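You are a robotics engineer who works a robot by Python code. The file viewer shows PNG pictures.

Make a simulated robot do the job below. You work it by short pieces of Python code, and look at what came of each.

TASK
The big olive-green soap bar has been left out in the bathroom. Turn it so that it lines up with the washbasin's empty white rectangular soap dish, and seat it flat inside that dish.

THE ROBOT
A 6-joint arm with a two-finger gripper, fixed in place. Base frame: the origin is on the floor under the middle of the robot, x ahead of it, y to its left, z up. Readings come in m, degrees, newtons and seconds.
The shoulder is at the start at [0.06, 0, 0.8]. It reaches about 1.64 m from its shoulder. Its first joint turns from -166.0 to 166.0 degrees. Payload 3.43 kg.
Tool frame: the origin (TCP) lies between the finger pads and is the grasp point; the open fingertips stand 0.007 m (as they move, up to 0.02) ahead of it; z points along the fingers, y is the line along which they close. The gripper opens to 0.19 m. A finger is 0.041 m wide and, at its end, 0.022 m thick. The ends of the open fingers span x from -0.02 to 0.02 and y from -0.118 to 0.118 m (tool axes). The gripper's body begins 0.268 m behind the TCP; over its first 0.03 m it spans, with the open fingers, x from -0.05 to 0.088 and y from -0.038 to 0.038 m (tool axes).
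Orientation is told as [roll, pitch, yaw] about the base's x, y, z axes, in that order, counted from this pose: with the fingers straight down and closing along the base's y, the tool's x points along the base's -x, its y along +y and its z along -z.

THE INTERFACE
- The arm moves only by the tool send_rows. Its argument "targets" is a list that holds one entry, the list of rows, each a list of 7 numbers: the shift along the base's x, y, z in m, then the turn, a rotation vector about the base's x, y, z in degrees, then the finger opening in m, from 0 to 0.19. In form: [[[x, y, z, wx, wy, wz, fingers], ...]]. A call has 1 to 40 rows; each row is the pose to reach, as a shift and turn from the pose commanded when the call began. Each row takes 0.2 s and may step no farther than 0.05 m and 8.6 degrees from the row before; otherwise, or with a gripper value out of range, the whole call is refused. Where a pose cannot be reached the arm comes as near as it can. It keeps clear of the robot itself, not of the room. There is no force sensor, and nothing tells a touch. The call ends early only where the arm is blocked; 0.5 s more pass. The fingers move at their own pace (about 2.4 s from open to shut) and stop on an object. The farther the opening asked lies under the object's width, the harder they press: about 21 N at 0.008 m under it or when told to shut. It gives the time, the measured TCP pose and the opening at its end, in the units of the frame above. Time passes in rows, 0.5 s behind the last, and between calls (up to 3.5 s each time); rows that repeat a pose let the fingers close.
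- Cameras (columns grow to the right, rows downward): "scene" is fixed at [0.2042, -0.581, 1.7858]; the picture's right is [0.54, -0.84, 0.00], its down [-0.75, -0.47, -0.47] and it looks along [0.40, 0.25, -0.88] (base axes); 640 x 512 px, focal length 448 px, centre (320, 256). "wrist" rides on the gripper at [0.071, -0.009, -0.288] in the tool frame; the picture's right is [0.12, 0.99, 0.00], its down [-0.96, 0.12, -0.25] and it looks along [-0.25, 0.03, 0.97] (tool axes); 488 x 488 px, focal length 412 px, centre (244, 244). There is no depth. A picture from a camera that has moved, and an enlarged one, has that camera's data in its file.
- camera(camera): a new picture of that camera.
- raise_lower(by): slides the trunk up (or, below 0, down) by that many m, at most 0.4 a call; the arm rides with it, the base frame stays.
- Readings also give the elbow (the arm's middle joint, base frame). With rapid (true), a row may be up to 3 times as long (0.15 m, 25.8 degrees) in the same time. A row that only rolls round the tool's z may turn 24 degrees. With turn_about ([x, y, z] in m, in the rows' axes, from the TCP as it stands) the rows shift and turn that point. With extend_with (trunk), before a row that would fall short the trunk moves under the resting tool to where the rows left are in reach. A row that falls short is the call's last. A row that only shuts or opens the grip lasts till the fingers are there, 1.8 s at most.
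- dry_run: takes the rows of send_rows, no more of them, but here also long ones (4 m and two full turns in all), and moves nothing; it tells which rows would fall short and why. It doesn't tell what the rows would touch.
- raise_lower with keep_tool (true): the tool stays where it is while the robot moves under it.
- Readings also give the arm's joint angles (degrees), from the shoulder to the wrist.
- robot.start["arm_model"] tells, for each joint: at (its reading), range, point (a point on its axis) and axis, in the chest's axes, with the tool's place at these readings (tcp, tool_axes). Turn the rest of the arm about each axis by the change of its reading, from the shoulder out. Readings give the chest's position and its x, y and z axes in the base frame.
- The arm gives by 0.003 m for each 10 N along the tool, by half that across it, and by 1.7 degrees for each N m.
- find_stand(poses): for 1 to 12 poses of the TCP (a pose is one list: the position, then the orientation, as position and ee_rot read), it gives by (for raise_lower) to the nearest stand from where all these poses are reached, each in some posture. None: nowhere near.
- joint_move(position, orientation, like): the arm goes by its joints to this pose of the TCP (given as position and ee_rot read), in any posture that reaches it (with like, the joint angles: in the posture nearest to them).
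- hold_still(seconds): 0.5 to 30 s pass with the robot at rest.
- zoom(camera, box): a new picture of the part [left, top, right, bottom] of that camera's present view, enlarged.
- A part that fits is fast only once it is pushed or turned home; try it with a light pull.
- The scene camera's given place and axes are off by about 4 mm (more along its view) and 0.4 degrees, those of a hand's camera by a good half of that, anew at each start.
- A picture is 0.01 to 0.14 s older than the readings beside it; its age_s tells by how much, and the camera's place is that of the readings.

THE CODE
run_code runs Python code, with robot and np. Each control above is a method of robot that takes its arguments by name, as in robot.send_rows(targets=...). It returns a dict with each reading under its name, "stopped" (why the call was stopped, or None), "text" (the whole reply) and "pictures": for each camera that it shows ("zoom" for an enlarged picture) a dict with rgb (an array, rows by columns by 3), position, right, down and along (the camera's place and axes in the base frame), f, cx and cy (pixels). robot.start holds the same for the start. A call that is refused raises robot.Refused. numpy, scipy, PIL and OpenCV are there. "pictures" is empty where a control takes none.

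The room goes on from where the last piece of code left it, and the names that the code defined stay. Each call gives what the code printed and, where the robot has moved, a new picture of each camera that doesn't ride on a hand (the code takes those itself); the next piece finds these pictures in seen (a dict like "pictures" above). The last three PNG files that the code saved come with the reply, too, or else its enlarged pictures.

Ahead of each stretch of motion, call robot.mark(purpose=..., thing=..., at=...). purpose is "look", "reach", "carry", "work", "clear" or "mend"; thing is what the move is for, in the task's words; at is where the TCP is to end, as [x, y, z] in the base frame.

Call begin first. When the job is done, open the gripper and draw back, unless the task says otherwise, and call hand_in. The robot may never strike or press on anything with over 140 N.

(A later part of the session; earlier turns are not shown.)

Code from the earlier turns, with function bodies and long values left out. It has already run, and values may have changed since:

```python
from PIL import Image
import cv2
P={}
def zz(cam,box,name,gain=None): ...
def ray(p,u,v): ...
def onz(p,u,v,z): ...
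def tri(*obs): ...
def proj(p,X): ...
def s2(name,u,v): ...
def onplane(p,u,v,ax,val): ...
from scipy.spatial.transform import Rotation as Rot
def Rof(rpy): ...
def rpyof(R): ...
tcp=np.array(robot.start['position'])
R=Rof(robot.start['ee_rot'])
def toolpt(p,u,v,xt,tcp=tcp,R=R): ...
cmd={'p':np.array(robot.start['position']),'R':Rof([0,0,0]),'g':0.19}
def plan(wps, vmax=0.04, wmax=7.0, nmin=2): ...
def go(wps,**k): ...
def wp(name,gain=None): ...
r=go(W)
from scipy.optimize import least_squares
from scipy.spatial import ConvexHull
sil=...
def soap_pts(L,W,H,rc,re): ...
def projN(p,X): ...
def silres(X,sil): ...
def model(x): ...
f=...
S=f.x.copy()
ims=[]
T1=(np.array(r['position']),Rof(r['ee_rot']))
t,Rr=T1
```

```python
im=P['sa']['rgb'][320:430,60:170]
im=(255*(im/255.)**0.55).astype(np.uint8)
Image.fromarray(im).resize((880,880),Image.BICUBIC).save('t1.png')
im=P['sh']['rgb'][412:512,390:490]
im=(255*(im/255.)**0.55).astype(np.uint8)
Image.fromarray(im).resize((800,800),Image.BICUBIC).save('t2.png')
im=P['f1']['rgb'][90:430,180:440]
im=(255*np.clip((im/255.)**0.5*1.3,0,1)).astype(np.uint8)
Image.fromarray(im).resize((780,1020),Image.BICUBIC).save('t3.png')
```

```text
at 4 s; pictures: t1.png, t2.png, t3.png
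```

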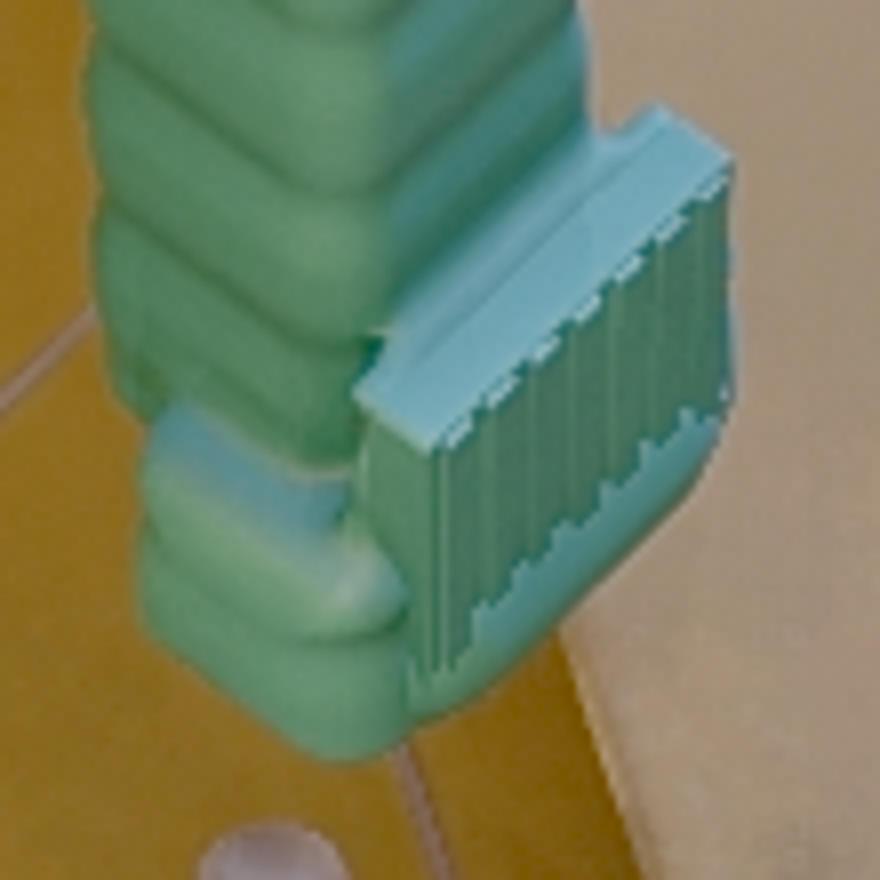

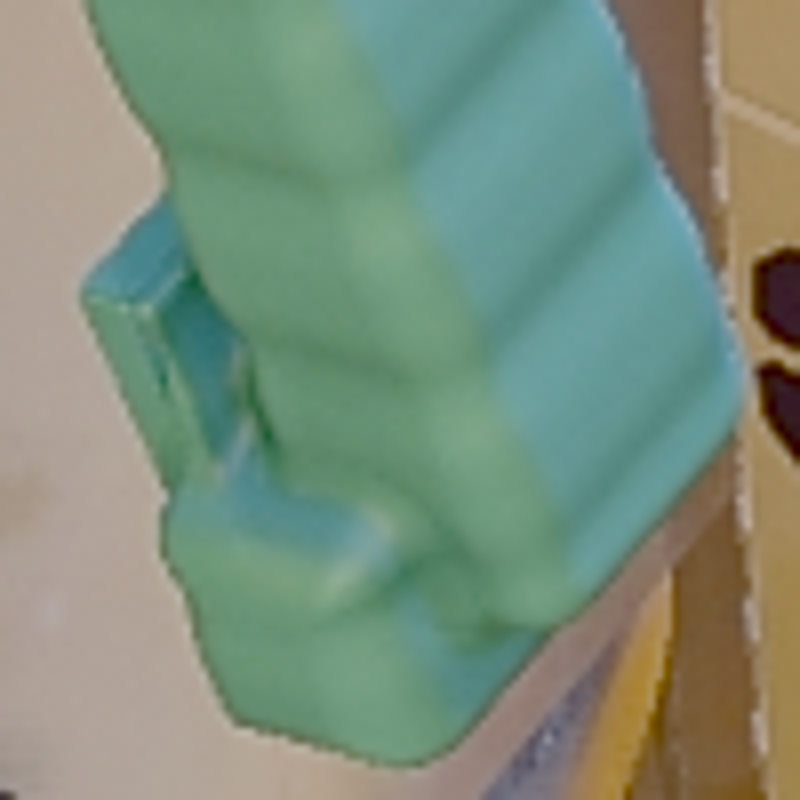

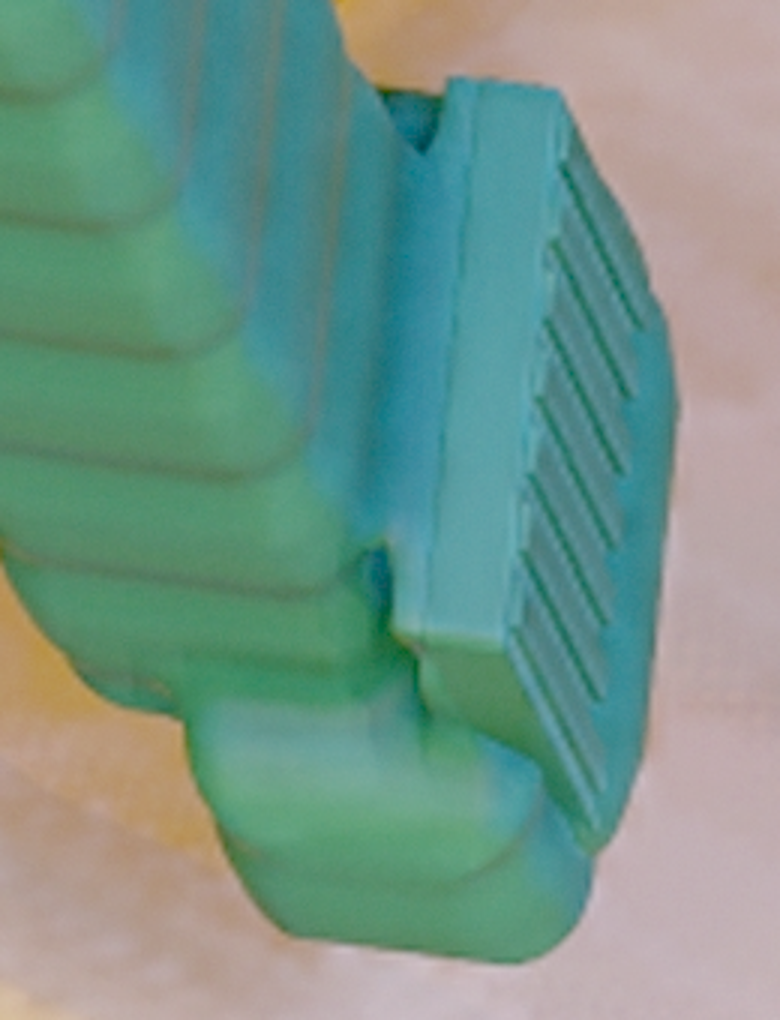

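```python
z=zz('scene',[341,349,409,417],'d1')
g=z['rgb'].astype(float)
lo,hi=np.percentile(g[150:400,200:450],1,axis=(0,1)),np.percentile(g[150:400,200:450],99.5,axis=(0,1))
Image.fromarray((255*np.clip((g-lo+10)/(hi-lo+15),0,1)).astype(np.uint8)).resize((1280,1024),Image.BICUBIC).save('d1e.png')
zz('scene',[520,450,600,512],'d2')
wy=[onz(P['w0'],u/2,v/2,0) for u,v in [(66,80),(68,230),(68,380)]];print(np.round(wy,3))
for y in [-0.80,-0.82,-0.84]:
    print(y,onplane(P['sg'],247,300,1,y).round(3),onplane(P['sg'],160,510,1,y).round(3))
# basin edge: seen from wrist start picture and scene
for zt in [0.8,0.83,0.86,0.89]:
    print(zt,[onz(P['w0'],u/2,v/2,zt).round(3)[:2] for u,v in [(0,71),(70,58),(130,20)]],[onz(P['s0'],u,v,zt).round(3)[:2] for u,v in [(320,346),(340,349),(355,357),(410,389),(290,352)]])
```

```text
[[ 0.366 -0.795  0.   ]
 [ 0.588 -0.793  0.   ]
 [ 0.829 -0.794  0.   ]]
-0.8 [ 0.498 -0.8    0.772] [ 0.311 -0.8    0.787]
-0.82 [ 0.524 -0.82   0.679] [ 0.321 -0.82   0.696]
-0.84 [ 0.551 -0.84   0.586] [ 0.33  -0.84   0.605]
0.8 [array([ 0.491, -0.444]), array([ 0.477, -0.399]), array([ 0.451, -0.361])] [array([ 0.455, -0.422]), array([ 0.473, -0.464]), array([ 0.475, -0.501]), array([ 0.478, -0.637]), array([ 0.407, -0.373])]
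0.83 [array([ 0.495, -0.427]), array([ 0.483, -0.385]), array([ 0.457, -0.349])] [array([ 0.447, -0.427]), array([ 0.465, -0.467]), array([ 0.467, -0.504]), array([ 0.47 , -0.635]), array([ 0.401, -0.379])]
0.86 [array([ 0.5 , -0.41]), array([ 0.488, -0.37 ]), array([ 0.464, -0.336])] [array([ 0.44 , -0.432]), array([ 0.457, -0.471]), array([ 0.459, -0.506]), array([ 0.462, -0.633]), array([ 0.395, -0.386])]
0.89 [array([ 0.505, -0.394]), array([ 0.494, -0.356]), array([ 0.471, -0.324])] [array([ 0.432, -0.437]), array([ 0.449, -0.475]), array([ 0.451, -0.509]), array([ 0.453, -0.631]), array([ 0.389, -0.392])]
at 4 s; pictures: d1.png, d1e.png, d2.png
```

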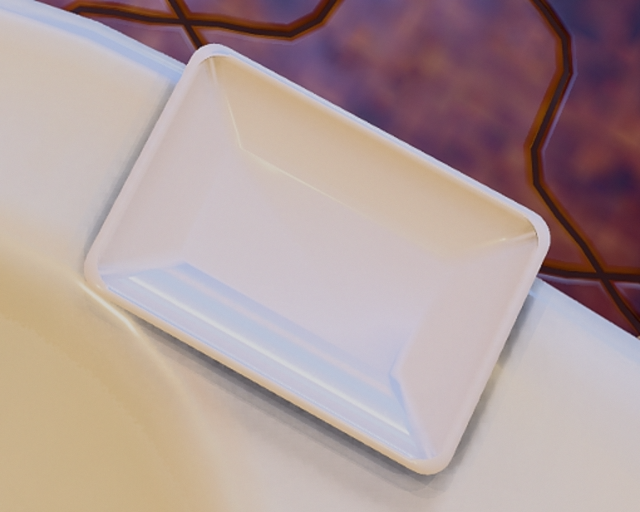

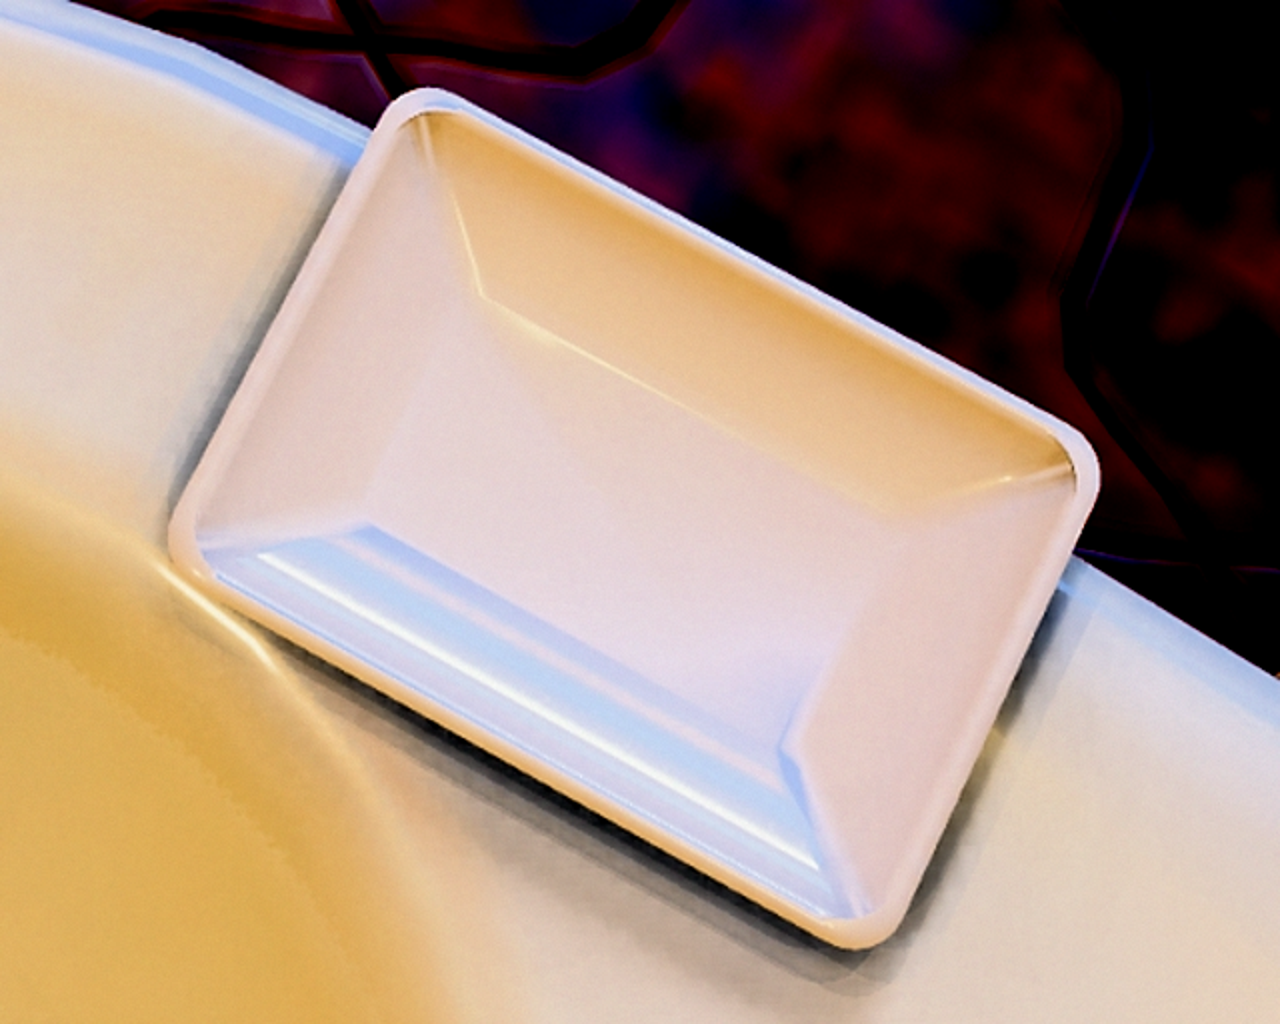

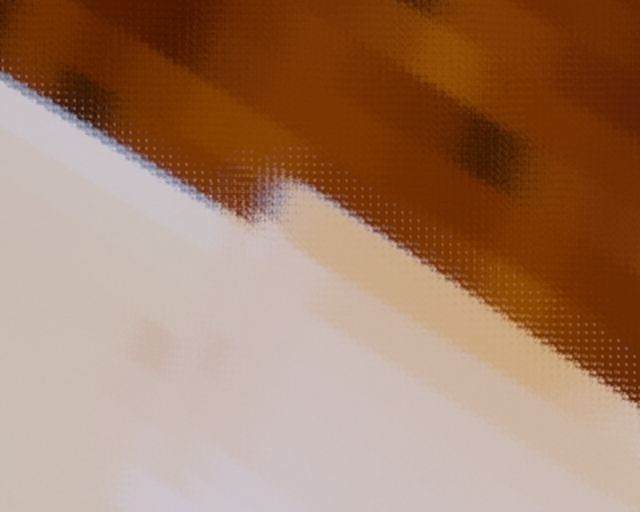

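```python
print('wall joint',tri((P['s2'],148,45),(P['wf'],178,141)))
print('part edge',tri((P['s1'],481,185),(P['w1'],70/2,611/2)), tri((P['sa'],422,322),(P['w1'],220/2,330/2)))
print('cab corner',onplane(P['s1'],381,116,2,1.03),onplane(P['s1'],466,52,2,1.03))
def grip_cloud(g):
    pts=[]
    for s in (1,-1):
        for zt in np.linspace(-0.268,-0.01,30):
            fr=(zt+0.268)/0.268
            yo=0.053+(g/2+0.034-0.053)*fr; yi=yo-0.03
            for xt in (-0.018,0,0.018):
                for y in (yo,(yo+yi)/2,yi): pts.append([xt,s*y,zt])
        for zt in (-0.005,0.019):
            for xt in (-0.0205,0.0205):
                for y in (g/2,g/2+0.023): pts.append([xt,s*y,zt])
    for zt in np.linspace(-0.30,-0.268,4):
        for xt in np.linspace(-0.05,0.088,8):
            for y in np.linspace(-0.04,0.04,5): pts.append([xt,y,zt])
    for zt in np.linspace(-0.48,-0.30,12):
        for a in np.arange(16)*np.pi/8: pts.append([0.065*np.cos(a),0.065*np.sin(a),zt])
    return np.array(pts)
BOX={'part':([1.046,-0.05,0],[3,0.057,3]),'cab':([1.037,0.10,1.028],[1.2,0.45,1.6]),'knob':([1.01,0.24,1.06],[1.05,0.32,1.12]),'wall':([1.172,0,0],[2,1,3]),'lid':([0.97,0.08,0],[1.2,0.46,0.807]),'btn':([1.04,0.25,0.8],[1.08,0.29,0.82])}
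def clear(Q):
    out={}
    for q in Q:
        X=grip_cloud(q[6])@Rof(q[3:6]).T+q[:3]
        for k,(a,b) in BOX.items():
            d=np.maximum(np.array(a)-X,X-np.array(b)); dd=np.linalg.norm(np.maximum(d,0),axis=1)+np.minimum(d.max(1),0)
            out[k]=min(out.get(k,9),round(float(dd.min()),4))
    return out
for t in (35,38,41):
    print(t,clear([np.array([1.114,0.173,0.843,0,-t,26.4,0.074])]))
G=np.array([1.114,0.173,0.843]);ax=Rof([0,-38,26.4])[:,2]
pre=G-0.065*ax;print(pre)
W=[([1.0,0.168,0.93],[0,-37,26],0.085),(pre,[0,-38,26.4],0.076)]
rows,Q=plan(W,vmax=0.03);print(len(rows),clear(Q));print(robot.dry_run(targets=[rows])['text'])
```

```text
wall joint (array([1.1703, 0.268 , 0.8076]), [0.0004, 0.0004])
part edge (array([1.0523, 0.0574, 1.0063]), [0.0007, 0.0007]) (array([1.0526, 0.0576, 0.8065]), [0.0001, 0.0001])
cab corner [1.04242328 0.10323382 1.03      ] [1.10040031 0.09668039 1.03      ]
35 {'part': 0.0141, 'cab': 0.007, 'knob': 0.0738, 'wall': 0.0065, 'lid': 0.0087, 'btn': 0.026}
38 {'part': 0.0135, 'cab': 0.0166, 'knob': 0.0821, 'wall': 0.0064, 'lid': 0.0084, 'btn': 0.0255}
41 {'part': 0.0129, 'cab': 0.0271, 'knob': 0.0909, 'wall': 0.0063, 'lid': 0.0082, 'btn': 0.025}
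[1.07815541 0.15520659 0.8942207 ]
8 {'part': 0.0085, 'cab': 0.016, 'knob': 0.0788, 'wall': 0.0418, 'lid': 0.0596, 'btn': 0.0628}
every row is in reach
at 4 s; pictures: scene
```

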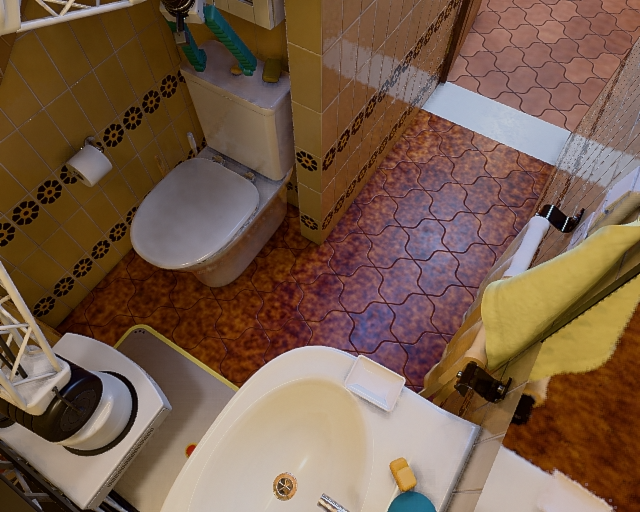

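```python
pre=np.array([1.075,0.163,0.892])
W=[([1.0,0.17,0.93],[0,-37,26],0.085),(pre,[0,-38,26.4],0.076)]
rows,Q=plan(W,vmax=0.028);print(len(rows),clear(Q))
robot.mark(purpose='reach',thing='big olive-green soap bar',at=pre.tolist())
r=go(W,vmax=0.028)
wp('w2',0.7)
zz('wrist',[170,150,330,310],'w2z',0.65)
zz('scene',[215,15,315,95],'s3',0.6)
```

```text
8 {'part': 0.0168, 'cab': 0.0184, 'knob': 0.0758, 'wall': 0.0449, 'lid': 0.0574, 'btn': 0.0561}
8 rows time_s: 6.2
position: [1.0766, 0.1642, 0.8924]
ee_rot: [0.2, -37.9, 26.5]
opening: 0.0765
joint angles: [-3.6, 23.1, 0.0, 96.5, 30.3, 28.2, -45.7]
elbow: [0.3792, 0.018, 1.4305]
joints allow a turn about the tool's z of: [220.0, -120.0]
trunk travel left (down, up): [-0.175, 0.065]
chest position: [-0.0004, 0.0, 0.8002]
chest axes: [[1.0, 0.0, -0.0001], [0.0, 1.0, 0.0], [0.0001, 0.0, 1.0]]
at 6 s; pictures: scene, w2.png, w2z.png, s3.png
```

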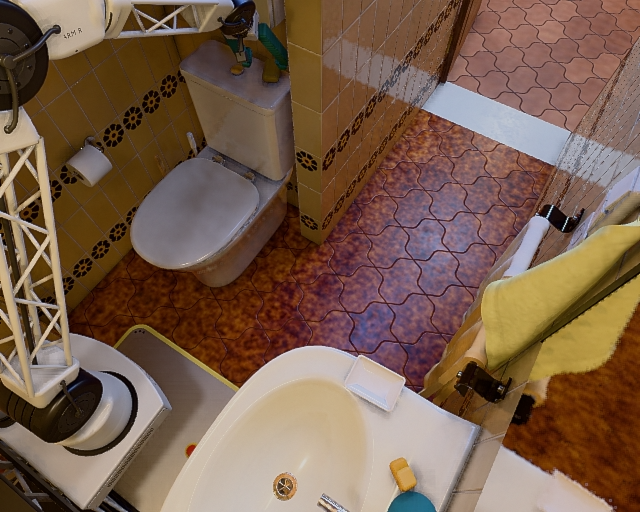

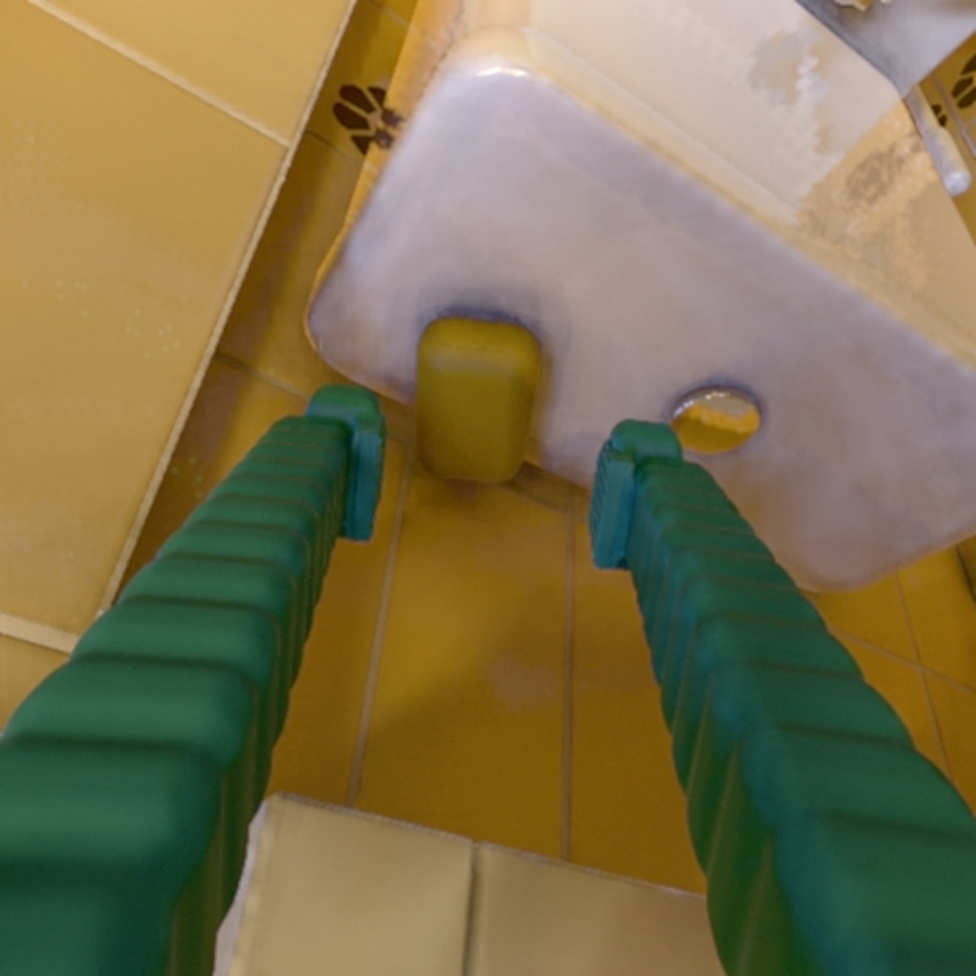

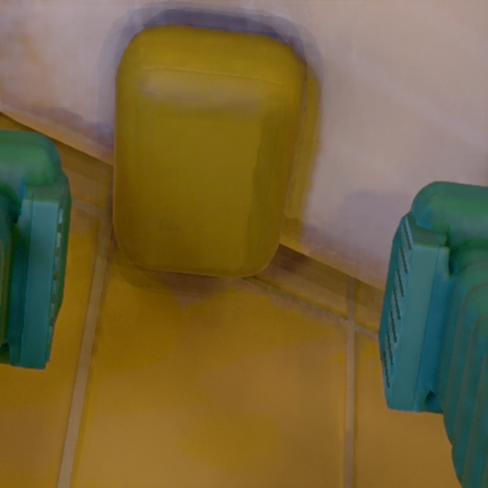

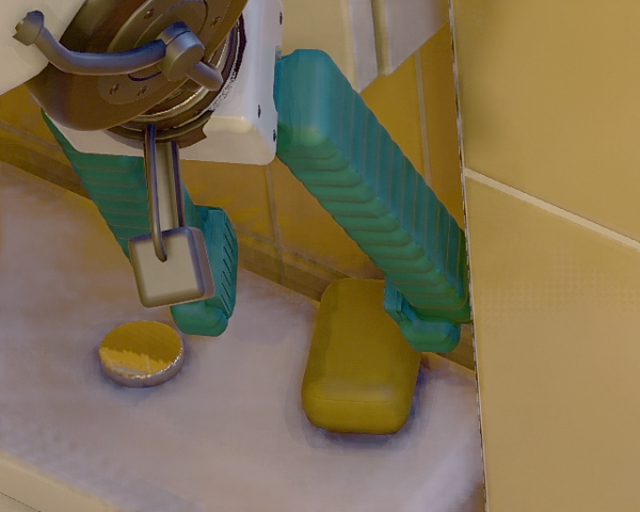

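```python
grp={'s0':'S','sa':'S','sb':'S','s1':'S','s2':'S','s3':'S','se':'S','d1':'S','sh':'S','f1':'S','f2':'S','sc':'S','w0':0,'wa':0,'wc':0,'wd':0,'w1':1,'we':1,'wf':1,'f3':1,'w2':2,'w2z':2}
F=[[('sa',422,322),('w0',314,445.5),('w1',110,165),('w2',144.5,73)],
[('s1',481,185),('w1',35,305.5)],
[('s1',292,80),('w1',143,361.5),('w2',237.5,420)],
[('s1',143,17),('w1',235,392)],
[('s3',141,349),('w1',264.5,251),('w2',358,210.5)],
[('s2',148,45),('wf',178,141),('w2z',351,322)],
[('sa',517,362),('w0',251.5,440.5),('w1',13.5,118)],
[('s1',381,116),('w2',134,398)]]
sil['w2z']=[(116,75),(123,53),(135,35),(150,27),(175,25),(220,29),(265,36),(288,44),(301,57),(306,72),(303,100),(294,160),(284,215),(278,248),(268,266),(252,275),(230,277),(185,273),(145,268),(128,259),(117,242),(113,220),(114,150),(115,100)]
def corr(k,c):
    p=dict(P[k]);g=grp[k];B=np.c_[p['right'],p['down'],p['along']]
    if g=='S': dt=c[0:3];dr=c[3:6]
    else: dt=B@c[6:9]+c[12+6*g:15+6*g];dr=B@c[9:12]+c[15+6*g:18+6*g]
    Rm=Rot.from_rotvec(dr,degrees=True).as_matrix()
    p['position']=p['position']+dt
    for a in ('right','down','along'): p[a]=Rm@p[a]
    return p
def silres2(X,sil,c):
    res=[]
    for k,pts in sil.items():
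        p=corr(k,c);uv,zm=projN(p,X);eq=ConvexHull(uv).equations
        res+=list((np.array(pts)@eq[:,:2].T+eq[:,2]).max(1)*zm/p['f']*1000)
    return np.array(res)
def featres(F,c):
    res=[]
    for obs in F:
        o=[(corr(k,c),u,v) for k,u,v in obs]
        A=np.zeros((3,3));b=np.zeros(3);L=[]
        for (p,u,v),(k,_,_) in zip(o,obs):
            oo,d=ray(p,u,v);M=np.eye(3)-np.outer(d,d);A+=M;b+=M@oo;L.append((oo,M))
        x=np.linalg.solve(A,b)
        for oo,M in L: res+=list(M@(x-oo)*1000)
    return np.array(res)
nW=3
sig=np.r_[[.003]*3,[.3]*3,[.0018]*3,[.18]*3,np.tile([.0008]*3+[.1]*3,nW)]
def tot(x):
    c=x[9:]*sig
    return np.r_[silres2(model(x[:9]),sil,c)/0.6,featres(F,c)/0.8,x[9:]]
x0=np.r_[1.114,0.173,0.823,26.4,0.083,0.052,0.031,0.012,0.010,np.zeros(len(sig))+1e-2]
f=least_squares(tot,x0,x_scale=np.r_[.003,.003,.003,1,.003,.003,.003,.003,.003,np.ones(len(sig))])
S=f.x[:9];C=f.x[9:]*sig
np.set_printoptions(suppress=True,precision=4,linewidth=150)
print(S,np.std(f.fun));print(C.reshape(-1,6));print(np.sqrt(np.diag(np.linalg.inv(f.jac.T@f.jac)))[:9])
print(silres2(model(S),sil,C).round(1));print(featres(F,C).round(1))
ims=[]
for k in ['s2','we','w2z']:
    im=np.array(Image.open(k+'.png')).copy();uv,_=projN(corr(k,C),model(S));h=ConvexHull(uv)
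    cv2.polylines(im,[uv[h.vertices].astype(np.int32)],True,(255,0,0),1);ims.append(im[:488])
Image.fromarray(np.hstack(ims)).save('fit.png')
```

```text
[ 1.1221  0.1772  0.8144 27.4818  0.0917  0.056   0.0384  0.0138  0.0218] 0.9104672508066888
[[-0.0016 -0.0032  0.0021  0.042   0.0452 -0.05  ]
 [ 0.0017  0.0034  0.0011  0.1022 -0.0872  0.0475]
 [ 0.0006  0.0002 -0.0008 -0.0497  0.0352 -0.0923]
 [-0.0002  0.0002  0.0001 -0.0029 -0.006   0.0757]
 [-0.0003 -0.0002  0.0006 -0.0077 -0.0063 -0.0033]]
[0.0026 0.0023 0.0027 0.2746 0.0019 0.0005 0.0041 0.0007 0.0032]
[-0.8 -0.   0.1 -0.2 -0.   0.1 -0.2 -0.3 -0.6  0.5 -0.2 -0.8  0.1 -0.3 -0.4  0.2 -0.2 -0.1  0.3  0.   0.4 -0.5 -1.3  0.2  0.3 -0.3  0.1  0.2 -0.
 -0.  -0.6 -0.9  0.2  0.2  0.  -0.1 -0.4 -0.1  1.5  1.2  0.2 -0.1 -1.6 -1.   0.2  1.7  2.7  2.1  0.8  1.5 -0.9 -1.1 -0.1 -0.2  0.3  0.6 -0.1  0.2
  0.5  0.1 -1.1 -0.8 -0.9 -0.3  0.3  0.1  0.2  0.4  0.3  0.5  0.3 -0.2 -0.4 -0.6]
[ 0.9 -1.2  0.1 -0.2  2.1  0.4 -0.5 -1.  -0.3 -0.2  0.  -0.1  0.4  0.3  0.7 -0.4 -0.3 -0.7  0.3 -0.5 -0.2 -0.1  0.  -0.2 -0.2  0.5  0.4 -0.  -0.1
 -0.2  0.   0.1  0.2 -0.9  0.1 -0.7  0.6 -0.2  0.4  0.3  0.1  0.3  0.3 -0.1  0.2 -0.7 -0.2 -0.8  0.4  0.3  0.7 -0.5 -0.2 -0.6 -0.2  0.4 -0.1  0.8
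 -0.3  0.7  0.  -0.2 -0.1 -0.   0.2  0.1]
at 6 s; pictures: fit.png
```

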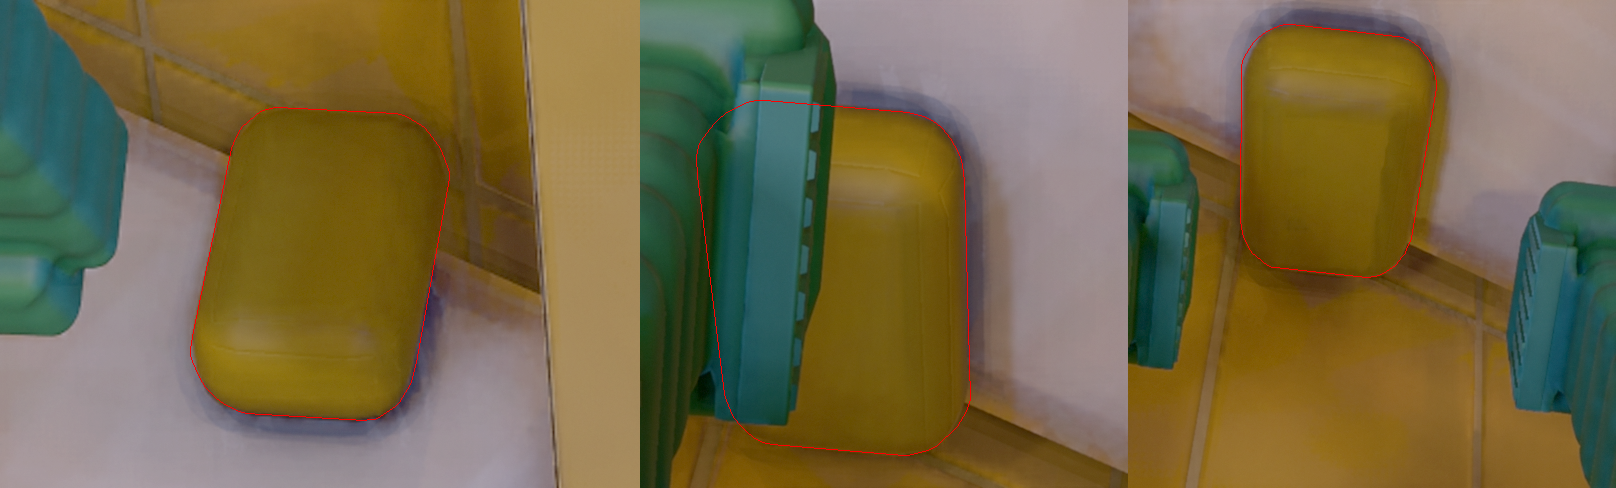

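```python
def enh(im,box,s):
    a=im[box[1]:box[3],box[0]:box[2]].astype(float)
    lo,hi=np.percentile(a,1,axis=(0,1)),np.percentile(a,99,axis=(0,1))
    g=a[...,:2].mean(2);g=cv2.GaussianBlur(g,(0,0),0.8);lo,hi=np.percentile(g,1),np.percentile(g,70)
    g=np.clip((g-lo)/(hi-lo),0,1)*255
    return Image.fromarray(g.astype(np.uint8)).resize((int(a.shape[1]*s),int(a.shape[0]*s)),Image.BICUBIC)
z=zz('wrist',[198,150,280,250],'w2y',0.6);grp['w2y']=2
a=z['rgb'].astype(float);a=np.clip((a-[45,30,0])/[75,65,70],0,1)
Image.fromarray((a*255).astype(np.uint8)).resize((976,976),Image.BICUBIC).save('e1.png')
a=P['wa']['rgb'][366:488,260:470].astype(float);a=np.clip((a-[35,25,0])/[85,75,70],0,1)
Image.fromarray((a*255).astype(np.uint8)).resize((840,488),Image.BICUBIC).save('e2.png')
a=P['s2']['rgb'].astype(float);a=np.clip((a-[25,15,0])/[65,55,50],0,1)
Image.fromarray((a*255).astype(np.uint8)).resize((1280,1024),Image.BICUBIC).save('e3.png')
```

```text
at 6 s; pictures: e1.png, e2.png, e3.png
```

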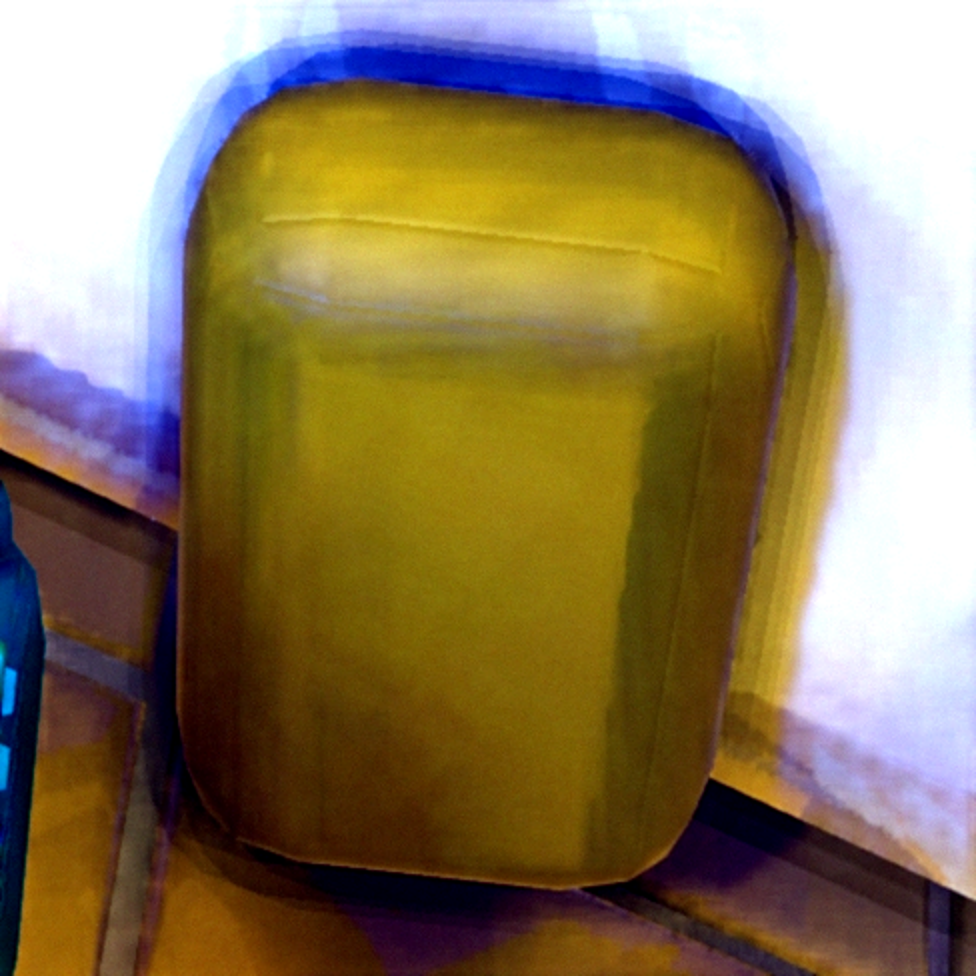

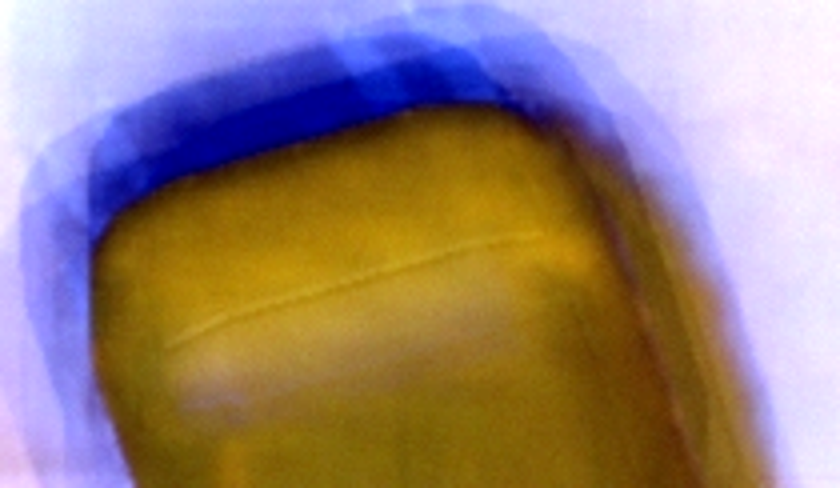

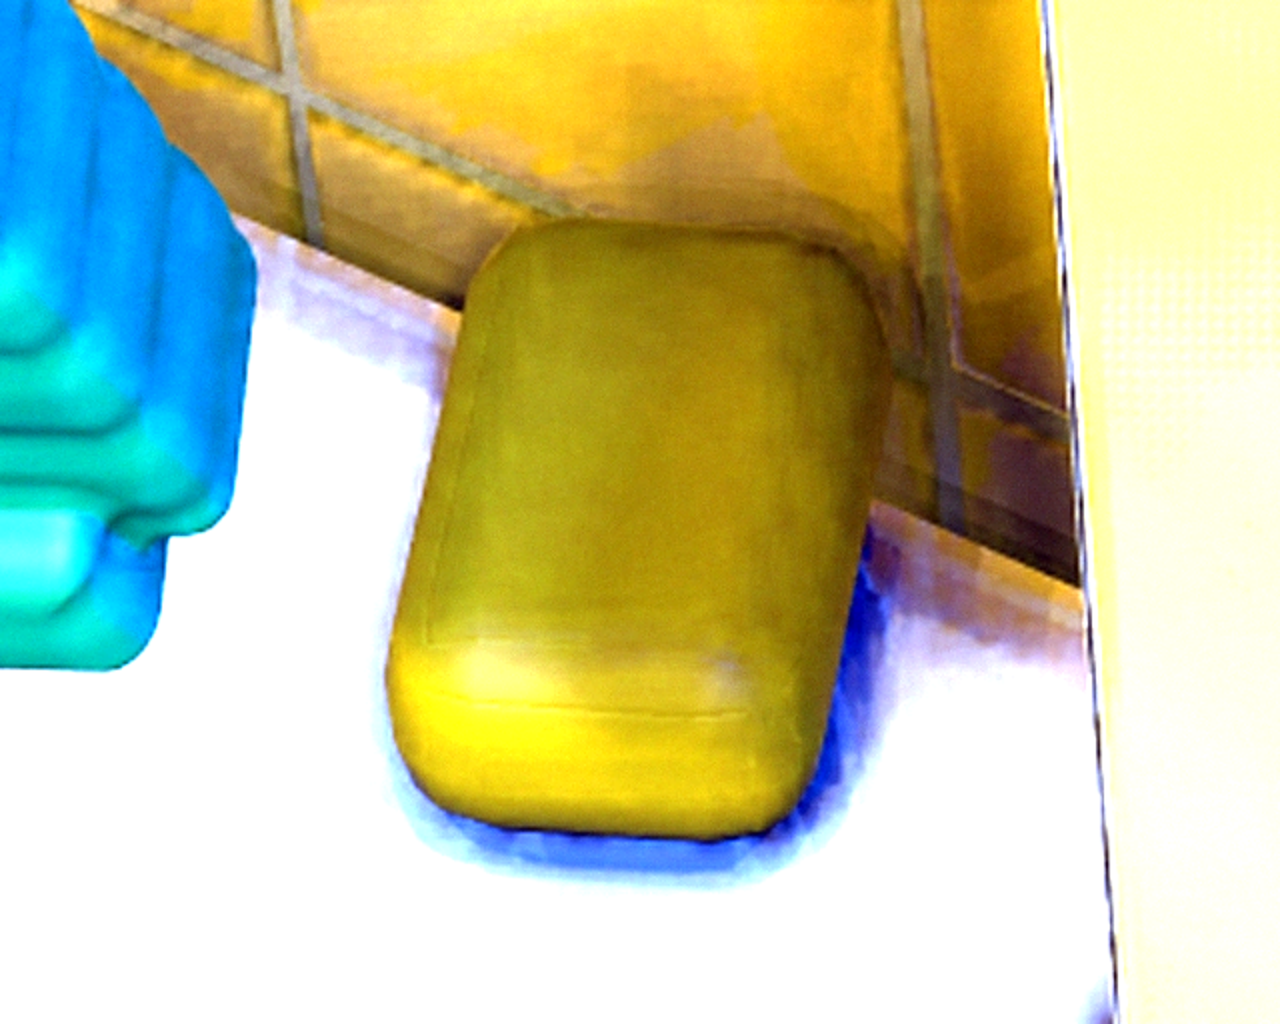

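```python
sil.pop('w2z')
sil['w2y']=[(u/2,v/2) for u,v in [(186,250),(193,205),(215,160),(250,110),(282,89),(350,80),(500,94),(670,114),(730,138),(775,190),(793,240),(790,300),(765,470),(735,640),(710,780),(690,822),(665,858),(625,880),(560,888),(430,876),(300,861),(240,840),(203,805),(184,760),(178,700),(180,500)]]
sil['wa']=[(260+u/4,366+v/4) for u,v in [(91,265),(103,228),(135,200),(200,172),(300,142),(410,107),(470,102),(525,118),(570,158),(605,225),(650,335),(700,470),(93,335),(108,410),(130,480)]]
sil['s2']=[(u/2,v/2) for u,v in [(387,680),(395,620),(425,480),(465,300),(487,260),(520,228),(570,219),(680,226),(790,235),(840,255),(875,305),(891,360),(887,410),(870,510),(840,660),(815,770),(795,808),(765,832),(710,840),(600,835),(500,828),(440,806),(410,775),(393,730)]]
F2=F+[[('w2y',263/2,221/2),('wa',260+168/4,366+348/4),('s2',748/2,712/2)],[('w2y',720/2,273/2),('wa',260+540/4,366+236/4),('s2',432/2,692/2)]]
def model2(x):
    L,W_,H,rc,k=x[4:9]
    return soap_pts(L,W_,H,rc,min(rc,H/2)*k)@Rot.from_euler('xyz',[x[9],x[10],x[3]],degrees=True).as_matrix().T+x[:3]
for tiltsig in (0.01,3):
    def tot(x):
        c=x[11:]*sig
        return np.r_[silres2(model2(x[:11]),sil,c)/0.5,featres(F2,c)/0.8,x[11:],x[9:11]/tiltsig]
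    x0=np.r_[1.114,0.173,0.823,26.4,0.083,0.052,0.031,0.012,0.9,0,0,np.zeros(len(sig))]
    lb=-np.inf*np.ones(len(x0));ub=-lb;lb[8]=0.3;ub[8]=1
    f=least_squares(tot,x0,bounds=(lb,ub),x_scale=np.r_[.003,.003,.003,1,.003,.003,.003,.003,.1,1,1,np.ones(len(sig))])
    S=f.x[:11];C=f.x[11:]*sig
    print(S,np.std(f.fun));print(C.reshape(-1,6)[:2]);print(np.sqrt(np.diag(np.linalg.inv(f.jac.T@f.jac)))[:11])
    print(silres2(model2(S),sil,C).round(1))
    for obs in F2: print(tri(*[(corr(k,C),u,v) for k,u,v in obs]))
```

```text
[ 1.1191  0.173   0.8157 27.0372  0.0881  0.0532  0.0317  0.0135  1.     -0.      0.    ] 0.44256841915987427
[[ 0.0002 -0.0019 -0.0015  0.0096  0.0473 -0.0993]
 [ 0.0004  0.0009  0.0002  0.1131 -0.1911 -0.0424]]
[0.0025 0.0023 0.0026 0.2381 0.0015 0.0003 0.0034 0.0006 0.2078 0.01   0.01  ]
[-0.1 -0.1 -0.  -0.1 -0.4  0.1 -0.1 -0.1 -0.3 -0.1 -0.3  0.3 -0.1  0.2  0.  -0.3  0.1  0.2 -0.2  0.1  0.   0.1  0.1 -0.   0.1  0.3 -0.2 -0.  -0.
  0.1  0.2 -0.1 -0.2  0.2  0.1 -0.1 -0.1 -0.2  0.  -0.1  0.2 -0.2 -0.2 -0.2  0.1 -0.1  0.2 -0.1 -0.5 -0.1  0.4 -0.7  0.1  0.4  0.1  0.2 -0.4  0.1
  0.2 -0.2  0.1  0.   0.2  0.1  0.2 -0.1  0.1  0.1  0.2 -0.2  0.3  0.1  0.1  0.3  0.2  0.2  0.2 -0.1  0.   0.1]
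(array([1.0564, 0.056 , 0.8012]), [0.0007, 0.0013, 0.0008, 0.0005])
(array([1.056 , 0.0563, 1.0032]), [0.0007, 0.0007])
(array([1.0448, 0.1501, 1.0255]), [0.0009, 0.0005, 0.0008])
(array([1.0449, 0.2363, 1.0255]), [0.0004, 0.0004])
(array([1.0686, 0.2742, 0.809 ]), [0.0013, 0.0009, 0.0006])
(array([1.1772, 0.2695, 0.7998]), [0.0003, 0.001, 0.0011])
(array([ 1.0554, -0.0499,  0.805 ]), [0.0011, 0.0006, 0.0008])
(array([1.0442, 0.1006, 1.0267]), [0.0004, 0.0004])
(array([1.0921, 0.1377, 0.8233]), [0.0003, 0.0004, 0.0002])
(array([1.0751, 0.1722, 0.8227]), [0.0002, 0.0002, 0.0002])
[ 1.1191  0.173   0.8157 27.0406  0.0881  0.0531  0.0318  0.0135  1.     -0.0614  0.0636] 0.44248937858260773
[[ 0.0002 -0.0018 -0.0014  0.0076  0.0465 -0.0996]
 [ 0.0004  0.0009  0.0002  0.1127 -0.1927 -0.0444]]
[0.0025 0.0023 0.0026 0.2434 0.0015 0.0003 0.0038 0.0006 0.2149 0.6152 1.3357]
[-0.1 -0.1 -0.  -0.1 -0.4  0.1 -0.1 -0.1 -0.3 -0.1 -0.3  0.3 -0.1  0.2  0.  -0.3  0.1  0.2 -0.1  0.1  0.   0.   0.1 -0.   0.1  0.3 -0.2 -0.  -0.
  0.1  0.2 -0.2 -0.2  0.2  0.1 -0.1 -0.1 -0.2 -0.  -0.1  0.2 -0.2 -0.2 -0.2  0.1 -0.1  0.2 -0.1 -0.5 -0.1  0.4 -0.7  0.1  0.4  0.1  0.2 -0.4  0.1
  0.2 -0.2  0.1  0.   0.2  0.1  0.2 -0.1  0.1  0.1  0.2 -0.2  0.3  0.1  0.1  0.3  0.2  0.2  0.2 -0.1  0.   0.1]
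(array([1.0564, 0.0559, 0.8012]), [0.0007, 0.0013, 0.0008, 0.0005])
(array([1.056 , 0.0563, 1.0032]), [0.0007, 0.0007])
(array([1.0448, 0.1501, 1.0255]), [0.0009, 0.0005, 0.0008])
(array([1.0449, 0.2363, 1.0255]), [0.0004, 0.0004])
(array([1.0686, 0.2742, 0.809 ]), [0.0013, 0.0009, 0.0006])
(array([1.1772, 0.2695, 0.7998]), [0.0003, 0.001, 0.0011])
(array([ 1.0554, -0.0499,  0.805 ]), [0.0011, 0.0006, 0.0008])
(array([1.0442, 0.1006, 1.0267]), [0.0004, 0.0004])
(array([1.0921, 0.1377, 0.8233]), [0.0003, 0.0004, 0.0002])
(array([1.0751, 0.1722, 0.8227]), [0.0002, 0.0002, 0.0002])
at 6 s; pictures: none, as the robot has not moved
```

```python
T2=(np.array(r['position']),Rof(r['ee_rot']))
def toolz(p,u,v,zt,T):
    o,d=ray(p,u,v);o=T[1].T@(o-T[0]);d=T[1].T@d
    return (o+d*(zt-o[2])/d[2]).round(4)
pc=corr('w2z',C)
for zt in (-0.03,-0.023,-0.016):
    print(zt,[toolz(pc,u,v,zt,T2) for u,v in [(59,203),(413,246),(46,368),(386,408)]])
print('cam in tool',T2[1].T@(P['w2']['position']-T2[0]),T2[1].T@(pc['position']-T2[0]))
print('soap in tool',T2[1].T@(S[:3]-T2[0]), 'cmd',cmd['p'],'meas',T2[0])
BOX.update({'part':([1.052,-0.05,0],[3,0.057,3]),'cab':([1.041,0.10,1.024],[1.2,0.45,1.6]),'wall':([1.175,0,0],[2,1,3]),'lid':([0.97,0.08,0],[1.2,0.46,0.801])})
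G=np.array([1.119,0.173,0.833])
W=[([1.103,0.166,0.857],[0,-38,27],0.071),(G,[0,-38,27],0.071)]
rows,Q=plan(W,vmax=0.018);print(len(rows),clear(Q))
```

```text
-0.03 [array([ 0.0185, -0.0396, -0.03  ]), array([ 0.0181,  0.0352, -0.03  ]), array([-0.0179, -0.0393, -0.03  ]), array([-0.0181,  0.0349, -0.03  ])]
-0.023 [array([ 0.0171, -0.0404, -0.023 ]), array([ 0.0168,  0.0363, -0.023 ]), array([-0.0202, -0.0401, -0.023 ]), array([-0.0205,  0.036 , -0.023 ])]
-0.016 [array([ 0.0157, -0.0412, -0.016 ]), array([ 0.0154,  0.0375, -0.016 ]), array([-0.0226, -0.0409, -0.016 ]), array([-0.0229,  0.0372, -0.016 ])]
cam in tool [ 0.0704 -0.0091 -0.288 ] [ 0.0694 -0.0086 -0.2883]
soap in tool [ 0.014  -0.0114  0.0862] cmd [1.075 0.163 0.892] meas [1.0766 0.1642 0.8924]
6 {'part': 0.0121, 'cab': 0.0179, 'knob': 0.0772, 'wall': 0.0046, 'lid': 0.0044, 'btn': 0.0267}
at 6 s; pictures: none, as the robot has not moved
```

```python
G=np.array([1.117,0.174,0.832])
W=[([1.101,0.167,0.856],[0,-38,27],0.071),(G,[0,-38,27],0.071)]
robot.mark(purpose='reach',thing='big olive-green soap bar',at=G.tolist())
r=go(W,vmax=0.018)
T3=(np.array(r['position']),Rof(r['ee_rot']))
zz('wrist',[165,150,325,310],'w3z',0.6)
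zz('scene',[235,35,305,95],'s4',0.55)
```

```text
6 rows time_s: 7.9
position: [1.1172, 0.1755, 0.8343]
ee_rot: [0.1, -37.7, 26.9]
opening: 0.0715
joint angles: [-4.1, 28.2, 0.0, 94.7, 33.9, 25.4, -49.7]
elbow: [0.4367, 0.0265, 1.3987]
joints allow a turn about the tool's z of: [220.0, -120.0]
trunk travel left (down, up): [-0.175, 0.065]
chest position: [-0.0005, 0.0, 0.8002]
chest axes: [[1.0, 0.0, -0.0001], [0.0, 1.0, -0.0001], [0.0001, 0.0001, 1.0]]
at 8 s; pictures: scene, w3z.png, s4.png
```

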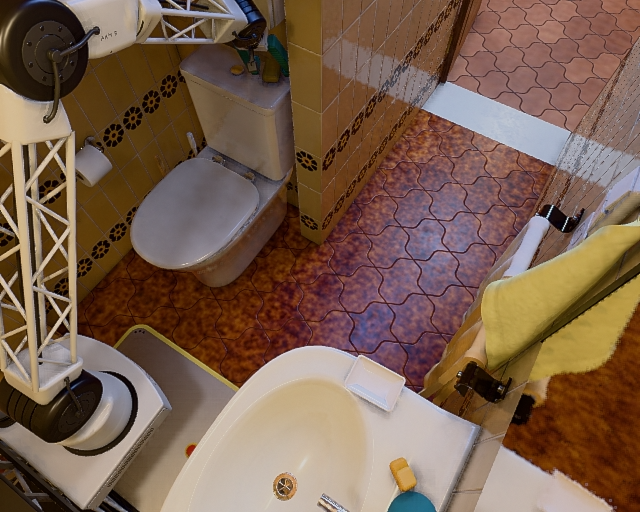

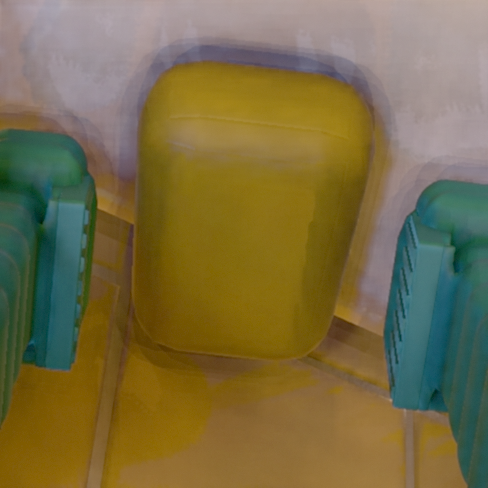

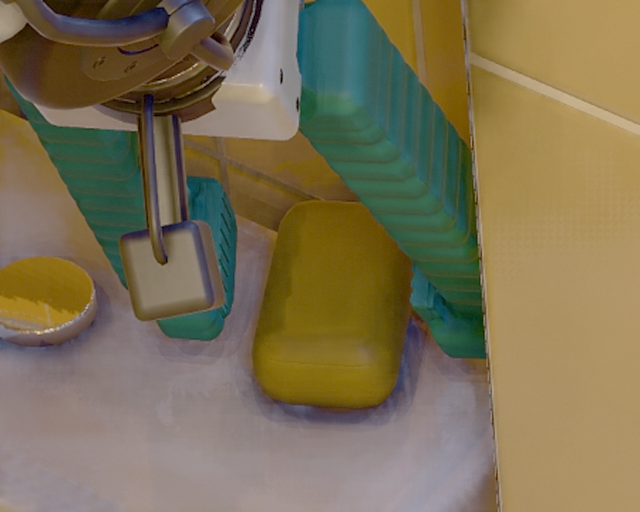

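```python
z=zz('wrist',[195,163,305,273],'w3y',0.6);grp['w3y']=3;grp['w3z']=3
a=z['rgb'].astype(float);a=np.clip((a-[45,30,0])/[75,65,70],0,1)
Image.fromarray((a*255).astype(np.uint8)).resize((976,976),Image.BICUBIC).save('e1.png')
```

```text
at 8 s; pictures: w3y.png, e1.png
```

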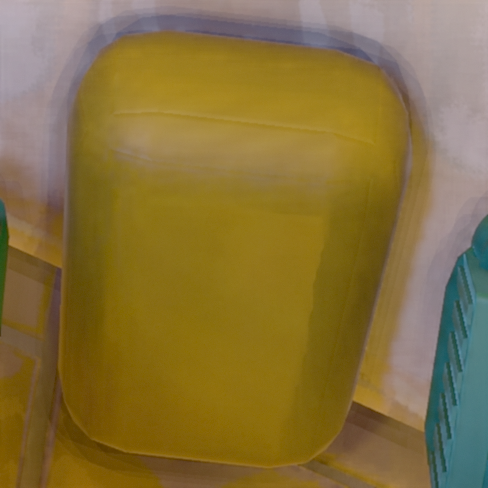

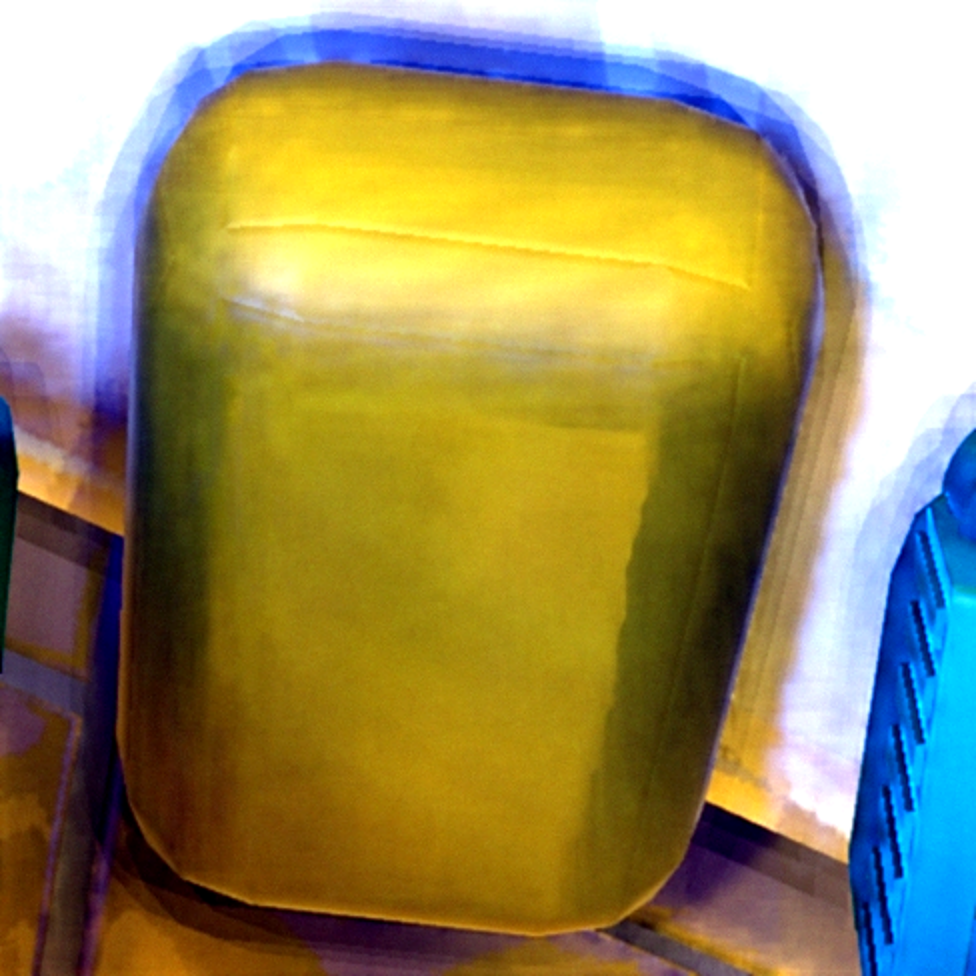

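```python
sil['w3y']=[(u/2,v/2) for u,v in [(136,240),(158,175),(200,105),(245,74),(335,62),(500,81),(675,101),(757,132),(800,190),(820,255),(820,310),(780,510),(740,670),(705,805),(683,860),(655,897),(610,926),(535,934),(400,920),(255,903),(183,876),(148,838),(128,790),(118,735),(125,540)]]
F2[-2].append(('w3y',228/2,228/2));F2[-1].append(('w3y',750/2,289/2))
nW=4
sig=np.r_[[.003]*3,[.3]*3,[.0018]*3,[.18]*3,np.tile([.0008]*3+[.1]*3,nW)]
def tot(x):
    c=x[11:]*sig
    return np.r_[silres2(model2(x[:11]),sil,c)/0.4,featres(F2,c)/0.8,x[11:],x[9:11]/1]
x0=np.r_[S[:8],0.95,0,0,np.zeros(len(sig))]
lb=-np.inf*np.ones(len(x0));ub=-lb;lb[8]=0.3;ub[8]=1
f=least_squares(tot,x0,bounds=(lb,ub),x_scale=np.r_[.003,.003,.003,1,.003,.003,.003,.003,.1,1,1,np.ones(len(sig))])
S=f.x[:11];C=f.x[11:]*sig
print(S,np.std(f.fun));print(C.reshape(-1,6));print(np.sqrt(np.diag(np.linalg.inv(f.jac.T@f.jac)))[:11])
print('soap in tool',T3[1].T@(S[:3]-T3[0]),S[:3]-T3[0])
pc=corr('w3z',C)
for zt in (-0.03,-0.023):
    print(zt,[toolz(pc,u,v,zt,T3) for u,v in [(85,204),(416,246),(71,369),(392,406)]])
# finger tip's lowest outline point, scene view
pc=corr('s3',C);grp['s4']='S';pc=corr('s4',C)
for xt in (0.0205,0.018): print(xt,toolpt(pc,195,339,xt,*T3),toolpt(pc,465,358,xt,*T3))
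```

```text
[ 1.119   0.1724  0.8158 27.0519  0.088   0.0531  0.0319  0.0136  1.     -0.0583  0.103 ] 0.465903532065029
[[ 0.0001 -0.002  -0.0015 -0.0057  0.0376 -0.102 ]
 [ 0.0004  0.0009  0.0003  0.1224 -0.2258 -0.0321]
 [-0.0001 -0.     -0.     -0.038   0.0217  0.0163]
 [ 0.0001  0.     -0.0002 -0.033  -0.0054  0.0054]
 [ 0.     -0.0002  0.0003 -0.0057  0.009  -0.0497]
 [-0.0001  0.0003  0.0001  0.0234 -0.0018  0.0078]]
[0.0021 0.0021 0.0022 0.1831 0.0012 0.0003 0.0026 0.0004 0.1486 0.4081 0.75  ]
soap in tool [ 0.0111 -0.0036  0.0147] [ 0.0018 -0.0031 -0.0185]
-0.03 [array([ 0.0199, -0.038 , -0.03  ]), array([ 0.0193,  0.0317, -0.03  ]), array([-0.0164, -0.0378, -0.03  ]), array([-0.0164,  0.032 , -0.03  ])]
-0.023 [array([ 0.0185, -0.0387, -0.023 ]), array([ 0.0179,  0.0329, -0.023 ]), array([-0.0188, -0.0385, -0.023 ]), array([-0.0188,  0.0332, -0.023 ])]
0.0205 [0.0205 0.0549 0.044 ] [ 0.0205 -0.0473  0.0463]
0.018 [0.018  0.0574 0.056 ] [ 0.018  -0.0456  0.0583]
at 8 s; pictures: none, as the robot has not moved
```

```python
d=np.array([0.0013,0.0003,-0.0025])
robot.mark(purpose='reach',thing='big olive-green soap bar',at=(cmd['p']+d).tolist())
r=robot.send_rows(targets=[[[*d,0,0,0,0.071],[*d,0,0,0,0.043]]]);print(r['text'])
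cmd['p']=cmd['p']+d;cmd['g']=0.043
T4=(np.array(r['position']),Rof(r['ee_rot']))
zz('wrist',[165,150,325,310],'w4z',0.6)
zz('scene',[235,35,305,95],'s5',0.55)
```

```text
time_s: 9.0
position: [1.1187, 0.1735, 0.8301]
ee_rot: [0.0, -37.7, 26.9]
opening: 0.054
joint angles: [-4.1, 28.5, 0.0, 94.7, 34.1, 25.1, -49.9]
elbow: [0.4354, 0.0261, 1.3991]
joints allow a turn about the tool's z of: [220.0, -120.0]
trunk travel left (down, up): [-0.175, 0.065]
chest position: [-0.0004, 0.0, 0.8002]
chest axes: [[1.0, 0.0, -0.0001], [0.0, 1.0, -0.0001], [0.0001, 0.0001, 1.0]]
at 9 s; pictures: scene, w4z.png, s5.png
```

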